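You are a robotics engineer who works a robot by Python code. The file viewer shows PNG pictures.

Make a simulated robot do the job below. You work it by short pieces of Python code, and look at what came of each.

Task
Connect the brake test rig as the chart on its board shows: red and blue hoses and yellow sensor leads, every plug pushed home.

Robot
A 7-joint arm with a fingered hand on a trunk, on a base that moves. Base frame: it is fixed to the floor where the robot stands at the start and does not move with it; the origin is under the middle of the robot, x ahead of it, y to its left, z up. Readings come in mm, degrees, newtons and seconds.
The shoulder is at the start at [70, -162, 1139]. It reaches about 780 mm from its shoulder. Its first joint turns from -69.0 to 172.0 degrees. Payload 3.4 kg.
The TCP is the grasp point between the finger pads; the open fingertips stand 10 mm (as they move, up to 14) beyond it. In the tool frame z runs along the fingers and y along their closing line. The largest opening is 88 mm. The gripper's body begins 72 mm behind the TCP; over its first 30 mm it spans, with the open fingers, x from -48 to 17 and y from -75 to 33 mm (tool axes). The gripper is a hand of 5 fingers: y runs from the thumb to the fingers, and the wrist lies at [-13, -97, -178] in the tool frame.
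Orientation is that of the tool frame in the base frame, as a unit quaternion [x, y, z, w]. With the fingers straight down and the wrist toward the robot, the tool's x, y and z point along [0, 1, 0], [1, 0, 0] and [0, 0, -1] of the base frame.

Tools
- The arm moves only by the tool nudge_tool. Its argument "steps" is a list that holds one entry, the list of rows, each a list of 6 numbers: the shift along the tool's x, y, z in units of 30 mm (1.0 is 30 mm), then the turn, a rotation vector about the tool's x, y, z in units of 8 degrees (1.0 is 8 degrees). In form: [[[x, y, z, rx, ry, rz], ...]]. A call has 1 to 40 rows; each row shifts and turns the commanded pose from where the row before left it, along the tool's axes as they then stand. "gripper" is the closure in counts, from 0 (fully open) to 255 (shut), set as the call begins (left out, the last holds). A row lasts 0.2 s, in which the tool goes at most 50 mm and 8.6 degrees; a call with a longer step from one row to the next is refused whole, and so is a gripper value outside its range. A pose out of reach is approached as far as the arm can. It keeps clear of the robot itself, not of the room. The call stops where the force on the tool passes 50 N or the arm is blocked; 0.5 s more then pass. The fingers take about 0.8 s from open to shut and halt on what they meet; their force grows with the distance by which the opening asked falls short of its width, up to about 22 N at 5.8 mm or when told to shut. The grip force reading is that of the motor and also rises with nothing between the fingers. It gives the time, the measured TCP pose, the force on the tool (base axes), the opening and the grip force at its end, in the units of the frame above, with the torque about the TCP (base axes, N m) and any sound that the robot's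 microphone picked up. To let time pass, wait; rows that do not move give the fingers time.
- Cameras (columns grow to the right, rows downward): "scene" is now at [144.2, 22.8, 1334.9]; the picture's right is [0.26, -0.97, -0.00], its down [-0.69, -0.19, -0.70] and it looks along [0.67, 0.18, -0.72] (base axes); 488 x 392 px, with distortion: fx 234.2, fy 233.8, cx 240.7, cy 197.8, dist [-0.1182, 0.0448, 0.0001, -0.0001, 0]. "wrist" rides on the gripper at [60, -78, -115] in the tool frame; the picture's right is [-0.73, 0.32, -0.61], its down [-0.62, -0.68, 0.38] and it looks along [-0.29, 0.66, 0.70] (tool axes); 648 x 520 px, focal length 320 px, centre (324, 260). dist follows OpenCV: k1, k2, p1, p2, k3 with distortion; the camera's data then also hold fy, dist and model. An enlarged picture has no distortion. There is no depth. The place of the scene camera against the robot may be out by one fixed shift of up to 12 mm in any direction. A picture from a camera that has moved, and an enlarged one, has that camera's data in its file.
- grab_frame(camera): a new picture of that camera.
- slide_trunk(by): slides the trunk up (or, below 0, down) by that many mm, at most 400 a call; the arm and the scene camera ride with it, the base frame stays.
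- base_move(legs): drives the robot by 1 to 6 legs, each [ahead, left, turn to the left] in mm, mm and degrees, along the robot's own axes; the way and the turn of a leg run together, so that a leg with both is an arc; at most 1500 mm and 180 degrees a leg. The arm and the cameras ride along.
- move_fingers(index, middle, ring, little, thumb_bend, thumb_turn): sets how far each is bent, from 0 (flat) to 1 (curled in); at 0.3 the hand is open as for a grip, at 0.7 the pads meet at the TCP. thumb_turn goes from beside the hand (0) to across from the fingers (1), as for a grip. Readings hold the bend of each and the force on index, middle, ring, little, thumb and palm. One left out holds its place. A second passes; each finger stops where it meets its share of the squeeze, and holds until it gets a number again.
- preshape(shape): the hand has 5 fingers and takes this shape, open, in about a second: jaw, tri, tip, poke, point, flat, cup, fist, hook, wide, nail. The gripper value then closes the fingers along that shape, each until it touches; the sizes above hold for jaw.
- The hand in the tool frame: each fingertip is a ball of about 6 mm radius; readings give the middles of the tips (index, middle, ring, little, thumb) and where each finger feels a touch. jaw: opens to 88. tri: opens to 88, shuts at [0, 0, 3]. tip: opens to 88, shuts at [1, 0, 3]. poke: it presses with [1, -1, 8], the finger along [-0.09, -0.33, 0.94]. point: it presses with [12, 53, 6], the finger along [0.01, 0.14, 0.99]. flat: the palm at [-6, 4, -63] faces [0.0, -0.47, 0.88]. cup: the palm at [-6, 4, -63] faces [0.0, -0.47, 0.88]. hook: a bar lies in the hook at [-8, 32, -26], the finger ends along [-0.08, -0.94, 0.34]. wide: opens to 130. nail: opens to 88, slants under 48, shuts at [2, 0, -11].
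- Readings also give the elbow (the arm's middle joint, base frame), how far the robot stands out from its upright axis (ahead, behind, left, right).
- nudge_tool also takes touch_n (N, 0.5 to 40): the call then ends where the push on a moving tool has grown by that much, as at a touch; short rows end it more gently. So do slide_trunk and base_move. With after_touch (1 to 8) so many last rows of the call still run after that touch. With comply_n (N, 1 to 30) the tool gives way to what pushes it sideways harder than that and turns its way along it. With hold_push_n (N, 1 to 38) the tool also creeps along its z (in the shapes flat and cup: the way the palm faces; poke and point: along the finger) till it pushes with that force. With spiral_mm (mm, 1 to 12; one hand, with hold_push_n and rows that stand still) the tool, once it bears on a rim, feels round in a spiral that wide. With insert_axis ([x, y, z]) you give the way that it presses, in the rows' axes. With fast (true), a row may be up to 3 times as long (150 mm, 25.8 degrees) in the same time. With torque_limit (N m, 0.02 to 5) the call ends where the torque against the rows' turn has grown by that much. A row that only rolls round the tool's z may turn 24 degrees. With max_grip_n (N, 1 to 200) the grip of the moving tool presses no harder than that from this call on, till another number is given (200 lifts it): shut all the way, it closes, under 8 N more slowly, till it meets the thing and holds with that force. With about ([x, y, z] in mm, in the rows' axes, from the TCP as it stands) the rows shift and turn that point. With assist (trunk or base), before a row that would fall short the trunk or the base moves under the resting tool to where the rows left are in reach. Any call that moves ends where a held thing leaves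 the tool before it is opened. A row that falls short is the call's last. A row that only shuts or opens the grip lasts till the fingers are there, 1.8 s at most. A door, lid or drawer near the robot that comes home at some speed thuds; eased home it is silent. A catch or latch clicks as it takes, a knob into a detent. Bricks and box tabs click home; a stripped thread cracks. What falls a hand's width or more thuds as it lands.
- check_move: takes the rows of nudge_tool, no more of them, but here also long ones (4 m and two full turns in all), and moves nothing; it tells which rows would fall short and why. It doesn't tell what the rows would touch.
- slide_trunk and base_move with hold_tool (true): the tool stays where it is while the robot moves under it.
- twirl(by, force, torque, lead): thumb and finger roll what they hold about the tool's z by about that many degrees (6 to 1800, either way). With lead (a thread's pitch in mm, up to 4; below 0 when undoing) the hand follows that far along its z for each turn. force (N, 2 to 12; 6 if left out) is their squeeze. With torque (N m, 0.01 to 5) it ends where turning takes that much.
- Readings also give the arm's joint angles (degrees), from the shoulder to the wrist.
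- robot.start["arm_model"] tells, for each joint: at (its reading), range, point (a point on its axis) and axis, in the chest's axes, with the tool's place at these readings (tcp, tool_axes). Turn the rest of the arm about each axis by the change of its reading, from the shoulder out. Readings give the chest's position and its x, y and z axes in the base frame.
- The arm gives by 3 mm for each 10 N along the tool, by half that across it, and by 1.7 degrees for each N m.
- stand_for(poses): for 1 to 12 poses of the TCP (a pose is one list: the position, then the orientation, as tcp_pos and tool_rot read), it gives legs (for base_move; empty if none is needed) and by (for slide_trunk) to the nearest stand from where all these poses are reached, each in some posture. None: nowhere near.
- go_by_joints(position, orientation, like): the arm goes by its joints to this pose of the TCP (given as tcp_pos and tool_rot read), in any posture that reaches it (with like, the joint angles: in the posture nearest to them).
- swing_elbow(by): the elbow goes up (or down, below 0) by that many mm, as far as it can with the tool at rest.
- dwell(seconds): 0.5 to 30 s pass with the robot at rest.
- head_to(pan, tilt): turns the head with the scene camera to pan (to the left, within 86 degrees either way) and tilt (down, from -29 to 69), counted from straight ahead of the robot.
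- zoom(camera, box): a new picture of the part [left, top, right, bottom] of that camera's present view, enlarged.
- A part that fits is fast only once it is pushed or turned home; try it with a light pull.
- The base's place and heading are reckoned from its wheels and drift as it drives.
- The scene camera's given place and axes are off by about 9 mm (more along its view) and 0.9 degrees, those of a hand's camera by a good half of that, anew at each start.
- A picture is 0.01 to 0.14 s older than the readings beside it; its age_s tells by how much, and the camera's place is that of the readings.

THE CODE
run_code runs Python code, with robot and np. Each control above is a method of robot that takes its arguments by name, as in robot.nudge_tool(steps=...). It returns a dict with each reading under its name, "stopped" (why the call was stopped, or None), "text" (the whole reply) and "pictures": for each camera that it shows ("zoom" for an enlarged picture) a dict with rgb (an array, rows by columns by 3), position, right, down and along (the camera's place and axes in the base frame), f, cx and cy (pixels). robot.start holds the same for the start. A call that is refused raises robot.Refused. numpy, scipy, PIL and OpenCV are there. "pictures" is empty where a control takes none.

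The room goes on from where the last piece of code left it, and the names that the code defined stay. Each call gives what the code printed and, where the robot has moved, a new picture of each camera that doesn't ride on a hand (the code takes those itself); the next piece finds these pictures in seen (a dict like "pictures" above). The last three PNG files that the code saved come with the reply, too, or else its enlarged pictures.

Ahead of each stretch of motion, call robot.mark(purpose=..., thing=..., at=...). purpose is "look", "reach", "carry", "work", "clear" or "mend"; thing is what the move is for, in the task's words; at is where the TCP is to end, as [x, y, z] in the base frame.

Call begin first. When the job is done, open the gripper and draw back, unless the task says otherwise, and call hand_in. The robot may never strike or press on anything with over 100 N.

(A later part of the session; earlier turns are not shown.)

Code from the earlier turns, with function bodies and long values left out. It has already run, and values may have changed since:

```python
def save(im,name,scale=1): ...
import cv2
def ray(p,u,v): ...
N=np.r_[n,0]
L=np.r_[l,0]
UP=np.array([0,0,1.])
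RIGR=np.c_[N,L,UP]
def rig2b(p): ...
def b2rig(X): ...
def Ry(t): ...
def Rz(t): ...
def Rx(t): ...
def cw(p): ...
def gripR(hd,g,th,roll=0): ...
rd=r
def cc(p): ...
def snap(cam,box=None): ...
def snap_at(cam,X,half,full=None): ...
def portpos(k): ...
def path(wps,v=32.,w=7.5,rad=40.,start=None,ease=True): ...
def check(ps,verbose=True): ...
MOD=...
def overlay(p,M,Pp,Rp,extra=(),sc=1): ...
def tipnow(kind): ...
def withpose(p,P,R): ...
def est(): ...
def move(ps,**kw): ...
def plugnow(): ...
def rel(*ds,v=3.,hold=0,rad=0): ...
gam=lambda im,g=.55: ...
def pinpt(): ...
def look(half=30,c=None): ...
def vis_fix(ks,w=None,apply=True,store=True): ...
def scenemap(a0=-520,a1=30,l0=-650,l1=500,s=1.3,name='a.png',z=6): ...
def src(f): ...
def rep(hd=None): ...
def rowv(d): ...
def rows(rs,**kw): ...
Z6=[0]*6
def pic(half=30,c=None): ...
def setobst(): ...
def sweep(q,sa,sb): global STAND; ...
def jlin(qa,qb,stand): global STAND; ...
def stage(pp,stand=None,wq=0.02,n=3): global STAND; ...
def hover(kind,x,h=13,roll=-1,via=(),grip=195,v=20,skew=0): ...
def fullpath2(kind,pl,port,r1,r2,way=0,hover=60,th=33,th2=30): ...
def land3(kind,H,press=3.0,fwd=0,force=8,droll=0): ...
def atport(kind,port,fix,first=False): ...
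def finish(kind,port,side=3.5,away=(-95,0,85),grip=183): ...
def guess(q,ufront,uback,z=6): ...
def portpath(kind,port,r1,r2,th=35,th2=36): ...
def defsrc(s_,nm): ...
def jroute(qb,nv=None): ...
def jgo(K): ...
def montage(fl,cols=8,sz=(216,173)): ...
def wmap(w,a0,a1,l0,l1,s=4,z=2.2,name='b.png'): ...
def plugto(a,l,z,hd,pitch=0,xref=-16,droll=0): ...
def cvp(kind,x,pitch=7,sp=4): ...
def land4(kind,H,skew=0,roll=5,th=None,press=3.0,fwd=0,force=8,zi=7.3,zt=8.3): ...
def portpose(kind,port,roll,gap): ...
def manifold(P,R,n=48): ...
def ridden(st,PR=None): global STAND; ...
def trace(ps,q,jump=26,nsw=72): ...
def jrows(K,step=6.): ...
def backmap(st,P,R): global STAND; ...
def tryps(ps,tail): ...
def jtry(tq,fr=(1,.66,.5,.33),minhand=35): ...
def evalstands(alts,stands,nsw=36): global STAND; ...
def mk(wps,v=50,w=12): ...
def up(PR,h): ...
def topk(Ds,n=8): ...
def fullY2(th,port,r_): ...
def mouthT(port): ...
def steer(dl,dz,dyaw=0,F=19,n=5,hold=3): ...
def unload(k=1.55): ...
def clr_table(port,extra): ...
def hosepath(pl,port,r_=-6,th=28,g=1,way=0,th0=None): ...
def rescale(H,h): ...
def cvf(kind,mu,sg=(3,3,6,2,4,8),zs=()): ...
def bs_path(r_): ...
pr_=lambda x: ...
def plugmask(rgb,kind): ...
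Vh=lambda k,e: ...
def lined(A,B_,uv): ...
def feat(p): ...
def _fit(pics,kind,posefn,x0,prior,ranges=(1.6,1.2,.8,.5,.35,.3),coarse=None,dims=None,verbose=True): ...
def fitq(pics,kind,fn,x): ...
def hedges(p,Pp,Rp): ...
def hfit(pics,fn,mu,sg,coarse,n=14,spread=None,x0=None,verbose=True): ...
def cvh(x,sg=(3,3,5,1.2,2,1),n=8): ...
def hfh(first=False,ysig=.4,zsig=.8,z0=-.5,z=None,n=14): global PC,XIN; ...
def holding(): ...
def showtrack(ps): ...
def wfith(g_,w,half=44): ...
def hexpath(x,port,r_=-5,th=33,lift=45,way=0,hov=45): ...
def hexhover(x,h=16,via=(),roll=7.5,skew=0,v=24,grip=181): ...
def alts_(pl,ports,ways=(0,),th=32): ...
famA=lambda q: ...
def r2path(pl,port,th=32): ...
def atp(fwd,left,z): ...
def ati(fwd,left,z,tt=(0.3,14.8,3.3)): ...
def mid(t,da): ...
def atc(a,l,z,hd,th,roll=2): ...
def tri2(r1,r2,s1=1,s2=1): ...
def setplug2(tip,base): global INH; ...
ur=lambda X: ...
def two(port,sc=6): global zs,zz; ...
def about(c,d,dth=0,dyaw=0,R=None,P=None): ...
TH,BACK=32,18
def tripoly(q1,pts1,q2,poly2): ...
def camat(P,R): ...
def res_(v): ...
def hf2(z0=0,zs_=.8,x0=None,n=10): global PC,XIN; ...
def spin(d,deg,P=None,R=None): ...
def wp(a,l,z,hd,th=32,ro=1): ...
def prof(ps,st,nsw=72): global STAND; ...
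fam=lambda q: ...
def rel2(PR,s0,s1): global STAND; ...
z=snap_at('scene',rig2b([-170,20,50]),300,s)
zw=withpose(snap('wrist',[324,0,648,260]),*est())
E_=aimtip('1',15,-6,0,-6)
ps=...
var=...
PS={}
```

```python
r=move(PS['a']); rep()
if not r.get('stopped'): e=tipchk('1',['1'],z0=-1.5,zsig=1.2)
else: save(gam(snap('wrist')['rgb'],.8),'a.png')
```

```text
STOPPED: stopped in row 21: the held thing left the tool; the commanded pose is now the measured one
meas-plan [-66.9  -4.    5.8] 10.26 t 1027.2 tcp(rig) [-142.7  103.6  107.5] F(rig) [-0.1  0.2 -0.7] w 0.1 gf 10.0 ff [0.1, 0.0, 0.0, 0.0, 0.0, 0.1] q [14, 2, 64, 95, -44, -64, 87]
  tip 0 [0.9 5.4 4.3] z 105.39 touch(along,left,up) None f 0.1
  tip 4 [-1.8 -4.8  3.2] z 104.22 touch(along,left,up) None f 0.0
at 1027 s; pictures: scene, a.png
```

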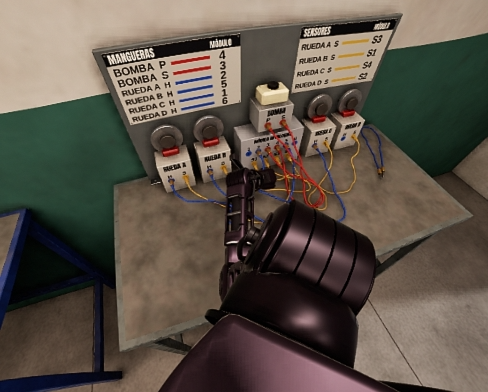

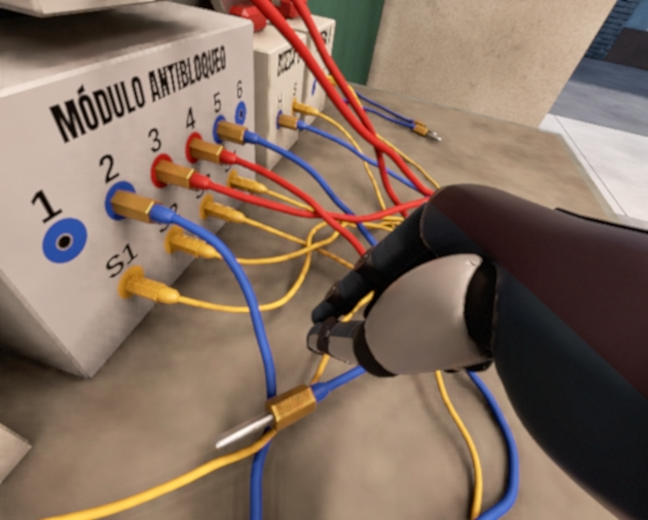

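```python
w=withpose(snap('wrist'),*est()); vis_fix(['1','6'],w,store=False); w=withpose(w,*est())
zw=withpose(snap('wrist',[195,345,385,497]),*est()); save(gam(zw['rgb'],.75),'a.png')
s=snap('scene'); z=snap_at('scene',rig2b([-170,20,40]),300,s); save(cv2.resize(gam(z['rgb'],.8),None,fx=2,fy=2,interpolation=cv2.INTER_CUBIC),'b.png')
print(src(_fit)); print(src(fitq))
```

```text
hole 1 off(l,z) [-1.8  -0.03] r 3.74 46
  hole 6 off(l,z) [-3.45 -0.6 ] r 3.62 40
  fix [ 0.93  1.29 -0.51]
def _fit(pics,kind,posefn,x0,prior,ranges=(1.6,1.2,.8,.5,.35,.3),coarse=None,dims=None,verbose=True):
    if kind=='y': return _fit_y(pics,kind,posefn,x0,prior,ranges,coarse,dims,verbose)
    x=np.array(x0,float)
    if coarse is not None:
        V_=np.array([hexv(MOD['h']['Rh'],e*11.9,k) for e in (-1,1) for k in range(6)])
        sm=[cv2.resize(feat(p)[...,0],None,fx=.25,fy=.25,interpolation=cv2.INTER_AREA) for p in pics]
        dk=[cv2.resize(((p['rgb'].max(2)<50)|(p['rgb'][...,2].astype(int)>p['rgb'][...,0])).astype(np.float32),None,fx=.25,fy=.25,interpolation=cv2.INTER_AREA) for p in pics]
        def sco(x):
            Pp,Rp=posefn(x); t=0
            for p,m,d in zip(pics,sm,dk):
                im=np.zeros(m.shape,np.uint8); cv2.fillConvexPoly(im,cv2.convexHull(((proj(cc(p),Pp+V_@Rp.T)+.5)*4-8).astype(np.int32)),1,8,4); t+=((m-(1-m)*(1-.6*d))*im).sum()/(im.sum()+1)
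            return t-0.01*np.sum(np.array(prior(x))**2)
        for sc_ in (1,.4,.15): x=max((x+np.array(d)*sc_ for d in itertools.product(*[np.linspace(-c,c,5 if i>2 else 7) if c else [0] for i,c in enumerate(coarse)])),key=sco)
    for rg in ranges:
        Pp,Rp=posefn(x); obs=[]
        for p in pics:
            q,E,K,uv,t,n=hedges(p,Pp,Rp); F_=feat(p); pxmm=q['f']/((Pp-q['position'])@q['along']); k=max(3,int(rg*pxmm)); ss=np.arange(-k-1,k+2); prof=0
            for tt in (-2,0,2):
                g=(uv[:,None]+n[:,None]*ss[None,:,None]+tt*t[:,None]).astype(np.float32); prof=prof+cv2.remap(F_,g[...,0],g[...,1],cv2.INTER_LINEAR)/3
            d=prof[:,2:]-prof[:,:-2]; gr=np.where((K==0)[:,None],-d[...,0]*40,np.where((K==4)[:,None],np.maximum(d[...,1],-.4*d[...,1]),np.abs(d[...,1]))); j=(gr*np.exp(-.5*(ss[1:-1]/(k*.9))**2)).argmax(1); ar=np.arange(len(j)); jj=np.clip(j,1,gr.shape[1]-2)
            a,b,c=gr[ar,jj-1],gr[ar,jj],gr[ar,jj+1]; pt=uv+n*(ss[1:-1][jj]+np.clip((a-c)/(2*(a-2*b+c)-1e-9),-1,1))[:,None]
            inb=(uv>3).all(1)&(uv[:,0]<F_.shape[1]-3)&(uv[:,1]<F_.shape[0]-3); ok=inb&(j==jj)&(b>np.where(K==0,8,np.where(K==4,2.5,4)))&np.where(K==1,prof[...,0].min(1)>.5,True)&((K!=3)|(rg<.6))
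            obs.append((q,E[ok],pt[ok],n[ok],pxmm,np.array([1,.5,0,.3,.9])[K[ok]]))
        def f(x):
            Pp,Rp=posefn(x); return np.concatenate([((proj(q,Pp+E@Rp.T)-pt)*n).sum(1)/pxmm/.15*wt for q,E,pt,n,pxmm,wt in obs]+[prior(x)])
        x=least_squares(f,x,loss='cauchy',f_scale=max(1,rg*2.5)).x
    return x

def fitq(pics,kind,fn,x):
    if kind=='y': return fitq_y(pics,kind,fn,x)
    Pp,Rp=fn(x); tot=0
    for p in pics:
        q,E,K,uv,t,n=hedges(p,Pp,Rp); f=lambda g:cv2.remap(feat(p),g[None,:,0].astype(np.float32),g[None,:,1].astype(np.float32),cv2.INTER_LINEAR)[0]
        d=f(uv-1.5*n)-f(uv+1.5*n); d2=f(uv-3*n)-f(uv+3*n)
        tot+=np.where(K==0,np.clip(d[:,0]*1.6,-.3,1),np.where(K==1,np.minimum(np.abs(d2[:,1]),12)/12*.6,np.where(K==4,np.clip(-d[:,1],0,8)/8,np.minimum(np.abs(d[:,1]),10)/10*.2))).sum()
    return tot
at 1027 s; pictures: a.png, b.png
```

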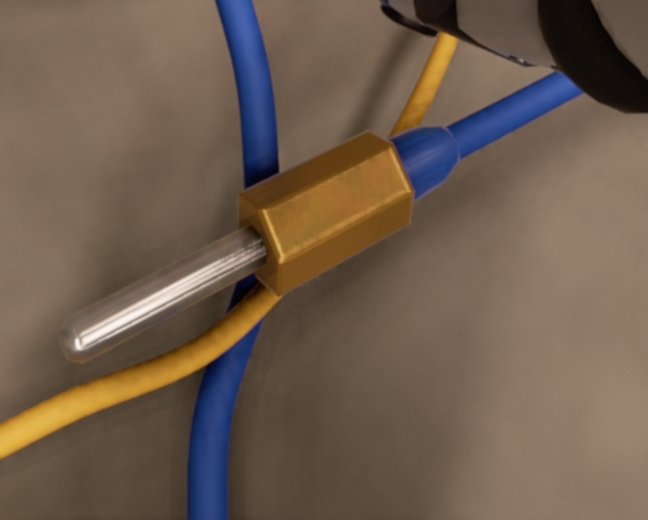

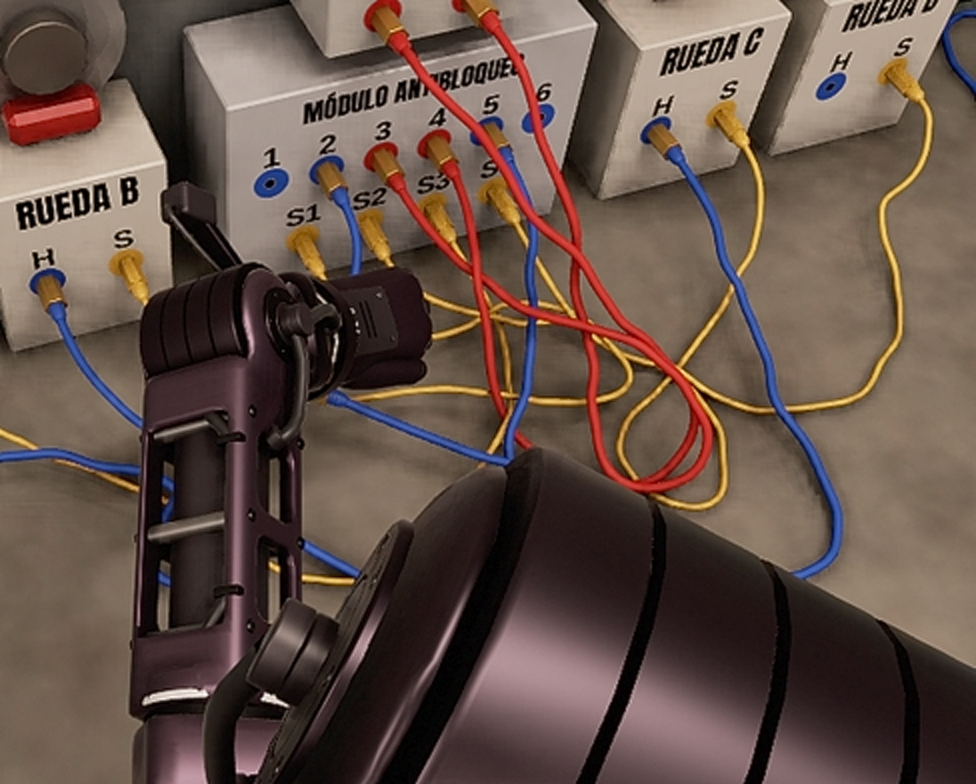

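```python
zs=snap_at('scene',rig2b([-150,95,45]),50,s); save(cv2.resize(gam(zs['rgb'],.8),None,fx=2,fy=2,interpolation=cv2.INTER_CUBIC),'b.png')
Be,res=tri2(ray(cc(z),346/2,403/2),ray(cw(zw),452,143),1.5,.5); print(b2rig(Be).round(1),res)
o,d=ray(cw(zw),64,346); tt=np.arange(100,300,.2); Xs=o+tt[:,None]*d; dd=np.abs(np.linalg.norm(Xs-Be,axis=1)-67.5); loc=[i for i in range(1,len(dd)-1) if dd[i]<dd[i-1] and dd[i]<=dd[i+1]]
freefn=lambda y:(rig2b(y[:3]),RIGR@Rz(np.radians(y[3]))@Ry(np.radians(y[4]))@Rx(np.radians(y[5])))
out=[]
for i in loc:
    ax=(Xs[i]-Be)/np.linalg.norm(Xs[i]-Be); a_=ax@RIGR; y0=np.r_[b2rig(Be+ax*26),np.degrees(np.arctan2(a_[1],a_[0])),-np.degrees(np.arcsin(a_[2])),0]; print('start',y0.round(1),dd[i].round(1))
    for r0 in (-20,0,20):
        y0[5]=r0; y=hfit([zw],freefn,y0,[3,3,4,8,8,20],(0,0,0,0,0,0),n=6,spread=[.5,.5,1,2,3,6],verbose=False); out.append((fitq([zw],'h',freefn,y),y))
out.sort(key=lambda t:-t[0])
for sc_,y in out[:5]: print(round(sc_,1),y.round(1))
yb=out[0][1]; save(gam(overlay(zw,MOD['h'],*freefn(yb)),.75),'a.png')
```

```text
[-151.2  101.7   42.7] [np.float64(0.17197121633736406), np.float64(0.019107912926299354)]
start [-134.6  121.2   47.6   49.5  -10.8    0. ] 0.0
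start [-132.5  119.2   38.1   43.1   10.1    0. ] 0.0
83.7 [-134.6  120.    44.9   48.5   -5.6  -16.4]
83.5 [-134.6  120.2   45.3   48.1   -4.8   43.6]
82.7 [-134.6  119.8   44.6   49.1   -6.9  -16.1]
61.7 [-134.3  119.5   42.8   41.4   18.2  -16.7]
61.7 [-134.3  119.5   42.7   41.4   18.1   43.1]
at 1027 s; pictures: b.png, a.png
```

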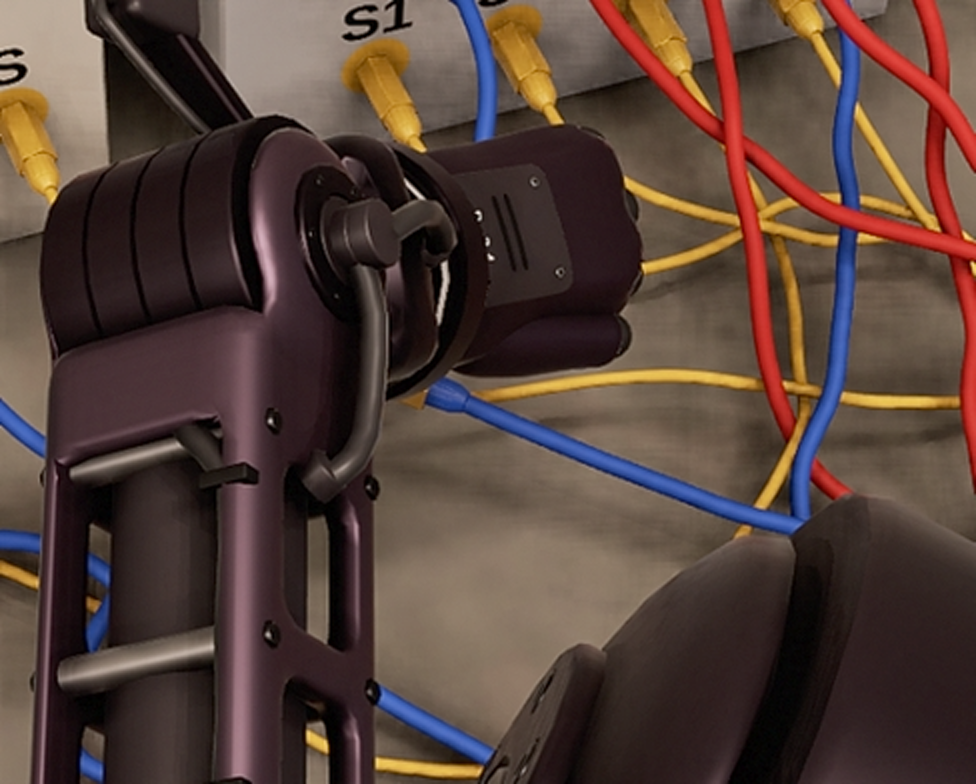

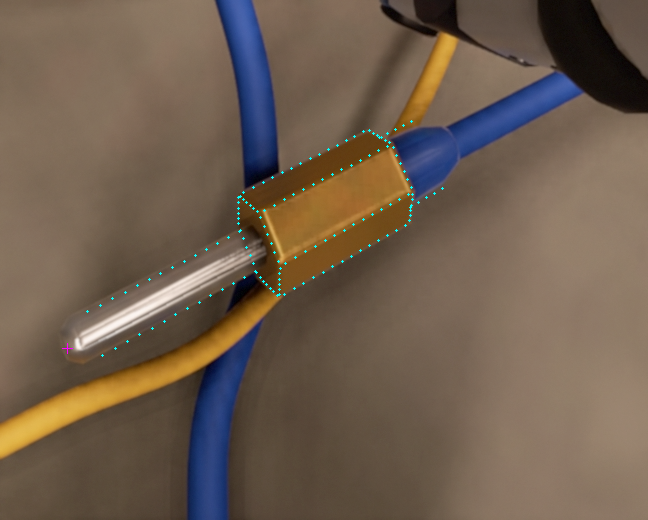

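```python
BACK=18
Pp,Rp=freefn(yb); B=Pp-Rp[:,0]*BACK; Rn=RIGR@gripR(yb[3]-3,1,TH+4,-5); pc=np.array([0.2,-.6,2.6]); Pn=B-Rn@pc
robot.mark(purpose='mend',thing='dropped blue hose plug',at=Pn.tolist())
ps=path([(Pn+UP*45,Rn),(Pn+UP*17,Rn)],start=est(),v=16,w=7,rad=15)
showtrack(ps); z_old=zw
if check(ps+[(Pn,Rn)]):
    move(ps,gripper=188)
    w=withpose(snap('wrist'),*est()); vis_fix(['1','6'],w,store=False); w,z2=look(42,Pp+Rp[:,0]*6)
    y2=hfit([z2],freefn,yb,[2,2,2,4,4,8],(2,2,0,0,0,0),n=8,spread=[.5,.5,1,1.5,2,4]); y3=hfit([z2,z_old],freefn,y2,[2,2,2,4,4,8],(0,0,0,0,0,0),n=6,spread=[.5,.5,1,1.5,2,4])
    save(np.hstack([gam(w['rgb'],.8),gam(overlay(z2,MOD['h'],*freefn(y2),extra=[pinpt()]),.7)]),'a.png')
```

```text
margin 22 [[20, -1, 73, 96, -44, -55, 75], [1, 4, 63, 99, -17, -54, 69], [-25, 19, 49, 94, 15, -38, 66], [-25, 19, 47, 88, 15, -32, 66]]
12 rows; hand clearance 47.9 | every row is in reach
meas-plan [ 0.1 -1.2 -1.1] 0.4 t 1029.8 tcp(rig) [-147.8  104.4   61.6] F(rig) [-0.4 -0.5 -0.7] w 20.5 gf 0.1 ff [0.0, 0.0, 0.1, 0.0, 0.0, 0.1] q [-21, 15, 53, 88, 20, -34, 53]
  hole 1 off(l,z) [0.54 1.16] r 3.68 46
  hole 6 off(l,z) [0.59 0.9 ] r 3.64 48
  fix [-0.16 -0.46 -0.95]
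   62.3 [-134.4  120.7   46.2   49.2   -8.7  -16.6]
   60.5 [-134.3  120.5   45.8   47.9   -6.6  -16.6]
   59.8 [-134.1  120.4   45.5   46.5   -4.9  -16.9]
   143.0 [-134.7  120.6   46.4   48.1   -6.3  -16.4]
at 1030 s; pictures: scene, a.png
```

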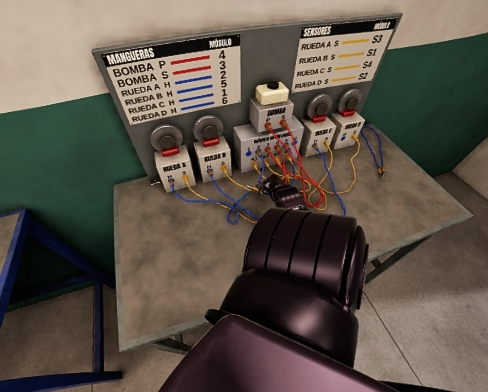

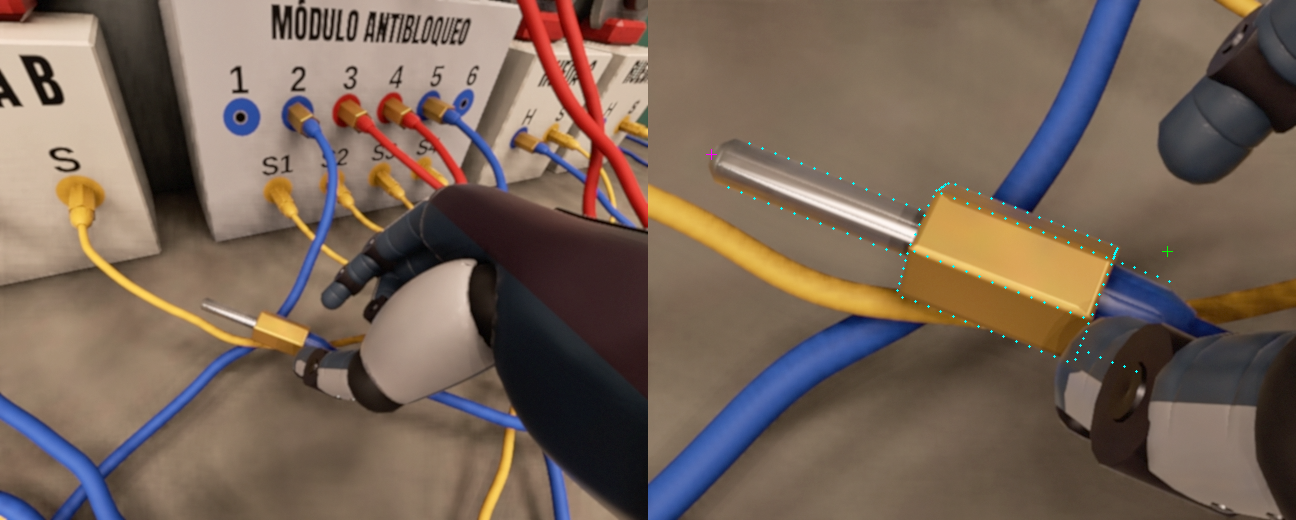

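```python
Pp,Rp=freefn(y3); B=Pp-Rp[:,0]*BACK; P,R=est(); d=(B-pinpt())@RIGR; print(d.round(1))
move(rel((d[0],d[1],d[2]*.45),(d[0],d[1],d[2]-.4),v=6,hold=1))
w=withpose(snap('wrist'),*est()); vis_fix(['1','6'],w,store=False); w,z3=look(42,Pp+Rp[:,0]*6)
y4=hfit([z3],freefn,y3,[1,1,1,3,3,6],(1.5,1.5,0,0,0,0),n=8,spread=[.5,.5,.7,1.5,2,4]); Pp,Rp=freefn(y4); print('boot-pinch',((Pp-Rp[:,0]*BACK-pinpt())@RIGR@Rz(np.radians(48))).round(1))
save(np.hstack([gam(w['rgb'],.8),gam(overlay(z3,MOD['h'],Pp,Rp,extra=[pinpt()]),.7)]),'a.png')
```

```text
[  0.    2.1 -13.7]
meas-plan [0.9 0.1 0.9] 0.13 t 1030.8 tcp(rig) [-145.7  106.4   46.5] F(rig) [-0.9  0.1  0.2] w 20.5 gf 0.1 ff [0.0, 0.1, 0.0, 0.1, 0.2, 0.1] q [-20, 15, 52, 85, 20, -31, 52]
  hole 1 off(l,z) [-1.12 -0.37] r 3.71 46
  hole 6 off(l,z) [-2.34 -0.61] r 3.67 45
  fix [1.18 0.84 0.13]
   67.4 [-134.9  120.6   46.5   47.6   -6.1  -16.3]
boot-pinch [-1.8  0.8  0.1]
at 1031 s; pictures: scene, a.png
```

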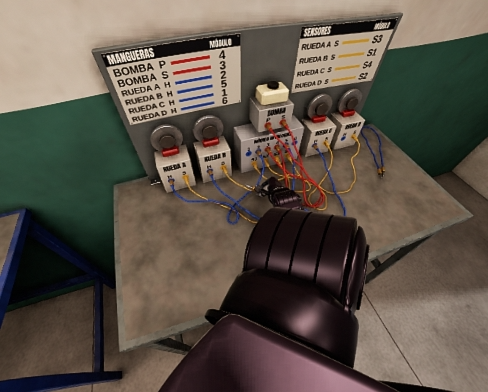

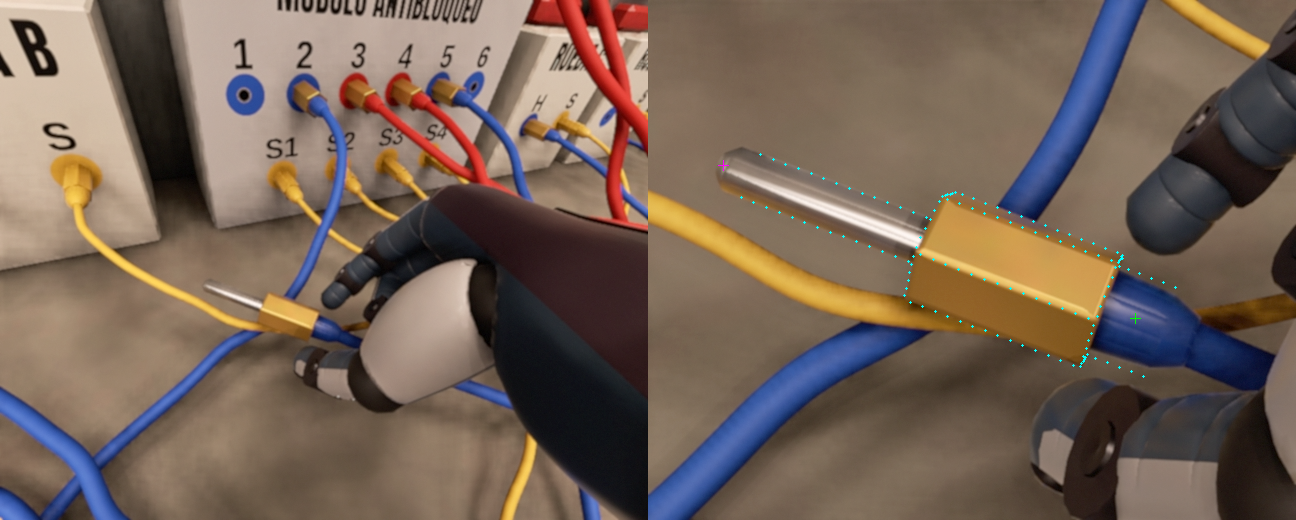

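```python
dv=Rz(np.radians(48))@np.array([-1.9,.3,-.7])
rows([rowv(dv)]+[Z6]*5,gripper=255,max_grip_n=14); rep(48)
im=hfh(first=True,z0=.5); w=snap('wrist'); save(np.hstack([gam(w['rgb'],.8),im]),'a.png')
```

```text
t 1032.4 tcp(rig) [-148.2  103.7   47.1] F(rig) [-0.3 -0.5  0.5] w 6.9 gf 13.9 ff [12.9, 0.0, 0.1, 0.0, 12.9, 0.0] q [-20, 15, 52, 85, 20, -31, 52]
   mean F(rig) [ 0.1 -0.1  0. ]
   > touch: [[1.3, 2.8, 2.7], -, -, -, [0.2, -5.8, 1.7]]
  tip 0 [1.1 5.7 3. ] z 46.29 touch(along,left,up) [0.1 2.9 0.1] f 12.9
  tip 4 [  0.8 -10.2   1.7] z 45.79 touch(along,left,up) [-0.7 -4.4  0. ] f 12.9
   69.8 [  0.3  -0.1   0.5   3.8  -1.8 -13.8]
   67.5 [  0.3  -0.2   0.7   5.2  -2.2 -13. ]
   52.8 [ 0.4 -0.1  0.2  6.5 -2.6 -7.4]
plug axis [0.639 0.764 0.093] centre [-136.1  120.7   47.5] in tool [16.9 -2.7 11. ]
  PC [ 0.81 -1.54  2.24]
at 1032 s; pictures: scene, a.png
```

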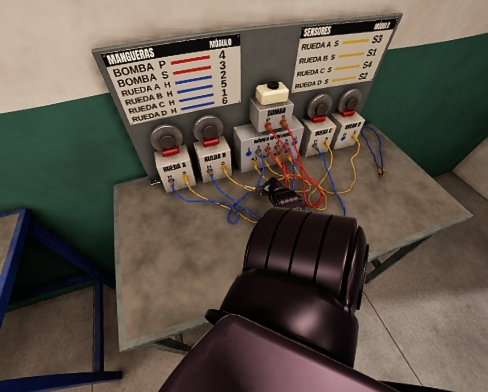

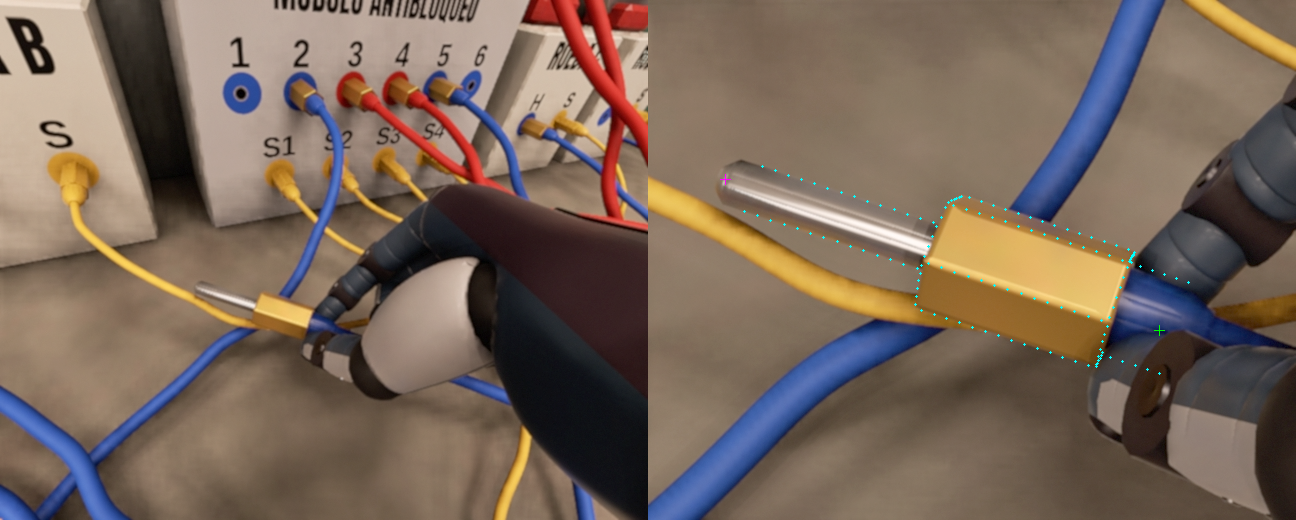

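```python
E_=aimtip('1',15,-1,0,-6)
ps=path([plugto(-144,112,78,42,-4),plugto(-122,114,100,16,-2),E_],start=est(),v=14,w=4.5,rad=25)
robot.mark(purpose='carry',thing='blue hose plug to port 1',at=E_[0].tolist())
showtrack(ps)
if check(ps+[(E_[0]+N*25,E_[1])]):
    r=move(ps); rep()
    if not r.get('stopped'): e=tipchk('1',['1'],z0=0,zsig=1.)
    else: save(gam(snap('wrist')['rgb'],.8),'a.png')
```

```text
margin 27 [[-25, 19, 46, 87, 12, -31, 70], [-8, 9, 57, 96, -9, -50, 69], [18, 4, 69, 89, -41, -53, 74], [32, 10, 76, 73, -65, -50, 88]]
15 rows; hand clearance 9.9 | every row is in reach
meas-plan [ 0.7 -0.5 -0. ] 0.34 t 1036.4 tcp(rig) [-76.3 100.1  99.3] F(rig) [ 0.1  0.2 -0.8] w 6.8 gf 13.5 ff [12.9, 0.0, 0.1, 0.1, 12.9, 0.1] q [24, 12, 64, 74, -56, -60, 94]
   > touch: [[1.1, 4.8, 4.0], -, -, -, [-0.4, -5.8, 1.7]]
  tip 0 [0.7 6.8 3.4] z 98.14999999999999 touch(along,left,up) [ 0.8  1.9 -0.5] f 12.9
  tip 4 [ -0.8 -10.    2. ] z 96.8 touch(along,left,up) [-0.2 -4.1  0.9] f 12.9
  hole 1 off(l,z) [-1.66 -0.12] r 3.73 44
  fix [ 0.42  1.1  -0.57]
   67.8 [  0.5   0.2   0.7   8.   -8.  -14.5]
   61.4 [  0.4   0.1   0.6   4.2  -2.  -15.1]
   29.8 [  0.7   0.1  -0.7  10.5  -0.9 -16.2]
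plug axis [0.993 0.062 0.098] centre [-55.5 102.6  98.9] in tool [17.6 -3.7  9.5]
  PC [ 0.45 -0.99  2.6 ]
tip-port [-14.28   5.04   4.87] yaw 3.6 nose-up 5.6
at 1036 s; pictures: scene, a.png
```

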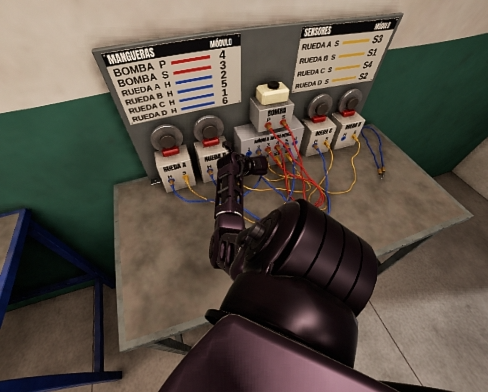

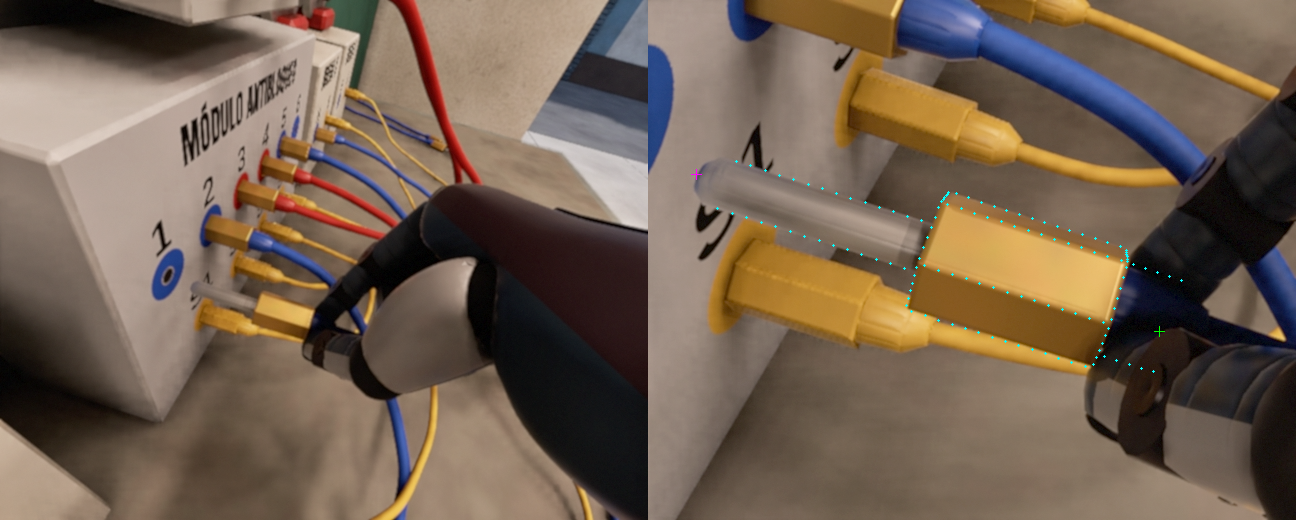

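```python
Pn,Rn=aimtip('1',4.5,1.5,-2)
ps=path([(Pn,Rn)],start=est(),v=5,w=3)
if check(ps+[(Pn+N*34,Rn)]):
    move(ps); rep()
    w=withpose(snap('wrist'),*est()); vis_fix(['1'],w,store=False)
    w,im=hf2(z0=.5,zs_=.8); print((tipnow('h')-b2rig(portpos('1'))).round(1))
    w,zz=look(16,portpos('1')-N*6); save(np.hstack([im,gam(overlay(zz,MOD['h'],*plugnow(),extra=[portpos('1')]),.7)]),'a.png')
```

```text
4 rows; hand clearance 7.4 | every row is in reach
meas-plan [-1.9 -2.3 -0.5] 0.25 t 1037.3 tcp(rig) [-68.2  95.4  97. ] F(rig) [ 0.9 -0.7  0.8] w 6.8 gf 14.2 ff [12.9, 0.1, 0.0, 0.0, 12.8, 0.0] q [27, 16, 64, 67, -60, -62, 96]
   > touch: [[0.4, 3.5, 2.5], -, -, -, [0.2, -6.8, 1.3]]
  tip 0 [0.7 6.8 3.4] z 96.34 touch(along,left,up) [-0.3  3.4  0.3] f 12.9
  tip 4 [ -0.8 -10.    2. ] z 94.92999999999999 touch(along,left,up) [ 0.2 -3.1  1.4] f 12.8
  hole 1 off(l,z) [-0.42 -0.21] r 3.72 44
  fix [ 0.13  0.2  -0.09]
   75.0 [  0.9  -0.2   0.6   8.2  -8.5 -14.4]
   68.0 [  0.9  -0.3   0.4   6.4  -5.8 -14.6]
plug axis [0.999 0.029 0.045] centre [-46.6  98.4  96.6] in tool [17.6 -3.7  9.3]
[-5.1 -0.5  0.3]
at 1037 s; pictures: scene, a.png
```

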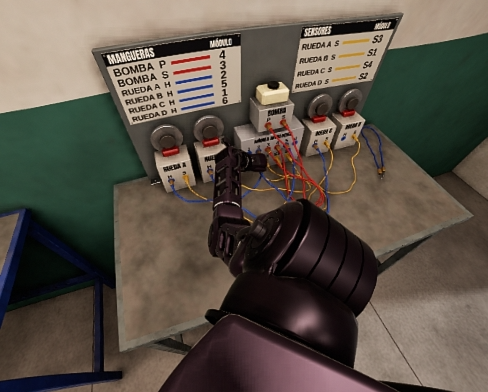

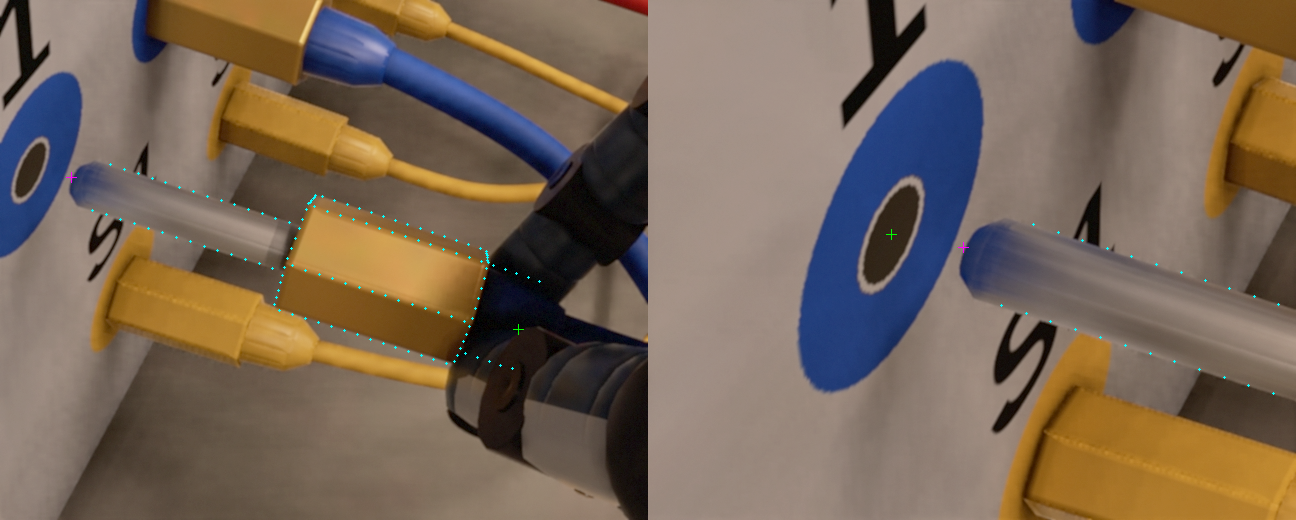

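```python
robot.mark(purpose='work',thing='blue hose plug into port 1',at=(portpos('1')-N*32).tolist())
ps=rel((3,.3,-.2),(8,.3,-.2),(12,1.4,1.2),(15,2.,2.2),v=1.7); r=move(ps,touch_n=3.5); rep()
xs=np.array([9.5,0,0,-20,0,0.]); xs,im=sockfit('1',xs,n=8,sg=(6,3,3,30,.5,.5)); save(im,'a.png'); onaxis('1',0);
```

```text
meas-plan [-0.6  0.3  0.1] 0.15 t 1039.7 tcp(rig) [-52.7  99.4  99.2] F(rig) [ 0.8  0.2 -0.8] w 6.8 gf 13.9 ff [13.1, 0.0, 0.0, 0.1, 12.6, 0.0] q [29, 18, 62, 62, -61, -62, 98]
   > touch: [[0.7, 4.3, 3.0], -, -, -, [-0.1, -6.0, 2.4]]
  tip 0 [0.7 6.8 3.4] z 98.49 touch(along,left,up) [0.1 2.5 0.1] f 13.1
  tip 4 [ -0.8 -10.    2. ] z 97.07 touch(along,left,up) [ 0.3 -4.   0.4] f 12.6
   57.5 [  9.6  -0.1  -0.4 -20.9  -0.2   0.4]
   57.5 [  9.6  -0.1  -0.4 -20.9  -0.2   0.4]
   57.5 [  9.6  -0.1  -0.4 -20.9  -0.2   0.4]
boot [-49.9 100.   98.1] boot-pinch [ 0.7 -0.4  1.1]
pinch [-50.7  99.8  97.1] off axis [-0.3 -1. ] theta 26.3 yaw -6.8
at 1040 s; pictures: scene, a.png
```

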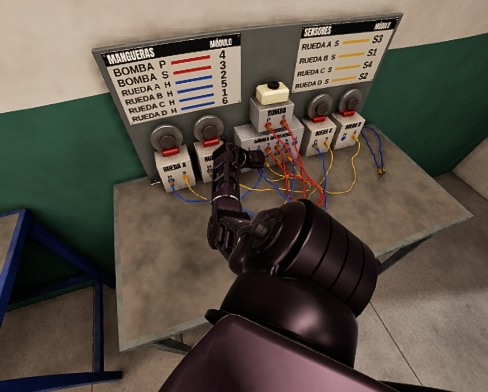

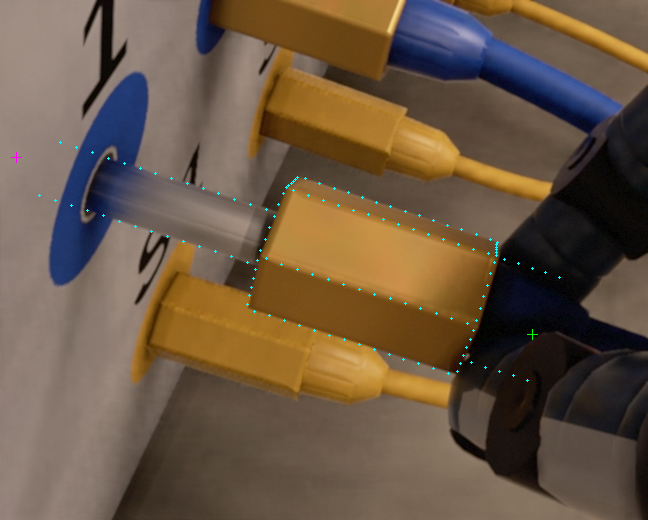

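```python
A2=spin((8.5,.5,0),4)
r=move(path([A2],start=est(),v=1.8,w=2,ease=False),touch_n=7); rep(); print(mouthT('1'))
if min(rd['finger forces'][0],rd['finger forces'][4])>5 and not r.get('stopped'):
    h=home('1',F=16.5,it=5,dl0=1.5)
save(pic(30,portpos('1')-N*15),'a.png')
```

```text
meas-plan [-2.1 -1.3  0.4] 0.26 t 1041.2 tcp(rig) [-45.6  98.8  99.7] F(rig) [-3.8 -0.8 -0.1] w 6.6 gf 14.1 ff [13.4, 0.1, 0.1, 0.0, 13.1, 0.1] q [28, 18, 62, 61, -61, -59, 102]
   > touch: [[0.8, 5.0, 2.7], -, -, -, [-0.9, -5.7, 2.3]]
  tip 0 [0.7 6.8 3.4] z 98.82 touch(along,left,up) [-0.   1.9  0.5] f 13.4
  tip 4 [ -1.  -10.4   0.9] z 98.23 touch(along,left,up) [ 0.2 -4.9 -0.6] f 13.1
(array([ 7.,  8., 20.]), array([  6.,  19., -10.]), array([-3.766, -0.784, -0.1  ]))
steer 1.3 0.1
t 1043.0 tcp(rig) [-40.2  99.2 100.2] F(rig) [-11.7  -1.1   0. ] w 6.6 gf 14.3 ff [15.3, 0.0, 0.0, 0.0, 13.7, 0.0] q [30, 20, 62, 58, -62, -59, 104]
   mean F(rig) [-10.3  -0.7   0.4]
   > touch: [[1.4, 4.1, 3.3], -, -, -, [-3.0, -5.4, 1.4]]
  tip 0 [0.7 6.8 3.4] z 99.14 touch(along,left,up) [0.9 2.6 0.2] f 15.3
  tip 4 [-3.  -9.5  0.7] z 97.81 touch(along,left,up) [-0.1 -4.2 -0.2] f 13.7
steer 0.4 0.0
t 1044.8 tcp(rig) [-35.3 100.4 100.8] F(rig) [-10.8  -0.1   1.2] w 6.6 gf 13.7 ff [16.0, 0.0, 0.0, 0.0, 13.6, 0.1] q [30, 21, 61, 56, -62, -58, 105]
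   mean F(rig) [-12.1  -0.    1.3]
   > touch: [[1.0, 5.3, 2.6], -, -, -, [-3.0, -4.8, 1.6]]
  tip 0 [0.7 6.8 3.4] z 99.52 touch(along,left,up) [0.  1.6 0.7] f 16.0
  tip 4 [-3.  -9.5  0.7] z 98.19 touch(along,left,up) [-0.1 -4.8 -0.3] f 13.6
steer 0.6 0.1
t 1046.8 tcp(rig) [-28.5  99.4 100.4] F(rig) [-12.8  -0.5   1.9] w 6.6 gf 14.0 ff [16.5, 0.1, 0.0, 0.0, 13.3, 0.0] q [31, 22, 61, 52, -63, -58, 106]
   mean F(rig) [-10.9  -0.7   1.1]
   > touch: [[1.4, 4.8, 3.1], -, -, -, [-3.2, -4.7, 1.9]]
   > heard: snap
  tip 0 [0.7 6.8 3.4] z 99.85 touch(along,left,up) [0.7 2.  0.4] f 16.5
  tip 4 [-3.  -9.5  0.7] z 98.53 touch(along,left,up) [-0.2 -4.9 -0.6] f 13.3
True (array([  3.,  44., -51.]), array([  2.,  41., -70.]), array([-10.853,  -0.702,   1.13 ]))
at 1047 s; pictures: scene, a.png
```

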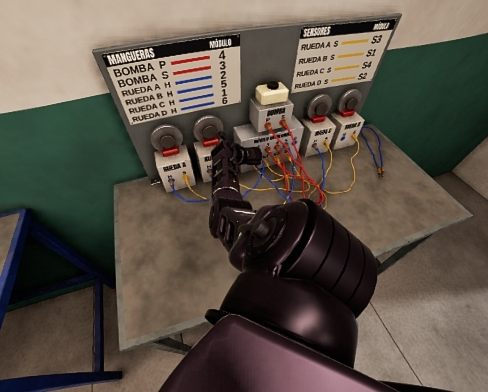

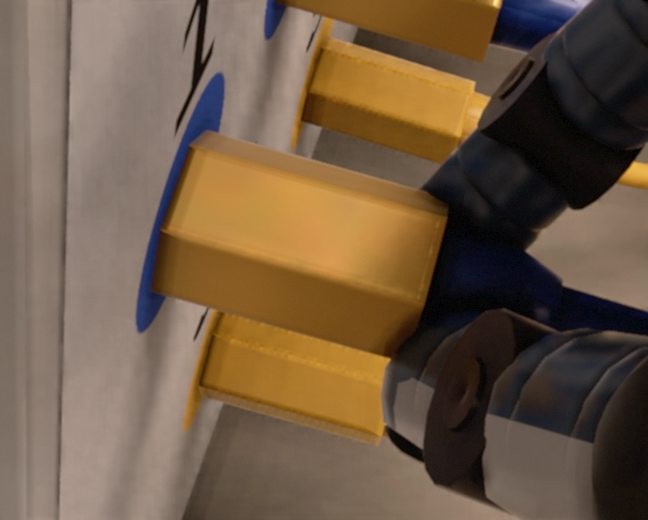

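```python
ok=finish('h','1',side=1.5,away=(-140,35,70),grip=194); print(ok)
if ok:
    s=snap('scene'); z=snap_at('scene',rig2b([-120,-450,0]),260,s); save(cv2.resize(gam(z['rgb'],.8),None,fx=2,fy=2,interpolation=cv2.INTER_CUBIC),'b.png')
    scenemap(-480,140,-680,-50,s=1.5,name='c.png')
```

```text
t 1048.0 tcp(rig) [-30.9 100.1 100.2] F(rig) [ 4.7 -0.9  1.1] w 6.6 gf 13.7 ff [13.3, 0.0, 0.0, 0.0, 12.4, 0.0] q [30, 20, 61, 57, -62, -58, 104]
   mean F(rig) [ 4.4 -0.5  1.7]
   > touch: [[1.5, 4.5, 3.0], -, -, -, [-0.1, -6.0, 1.9]]
PULL 4.4
10 rows; hand clearance 10.2 | every row is in reach
meas-plan [-2.3 -0.9  0.1] 0.13 t 1050.4 tcp(rig) [-173.9  134.2  170.6] F(rig) [ 0.7 -0.   0. ] w 22.2 gf 0.0 ff [0.0, 0.1, 0.0, 0.0, 0.0, 0.0] q [16, -2, 59, 111, -53, -78, 82]
True
at 1050 s; pictures: scene, a.png, b.png, c.png
```

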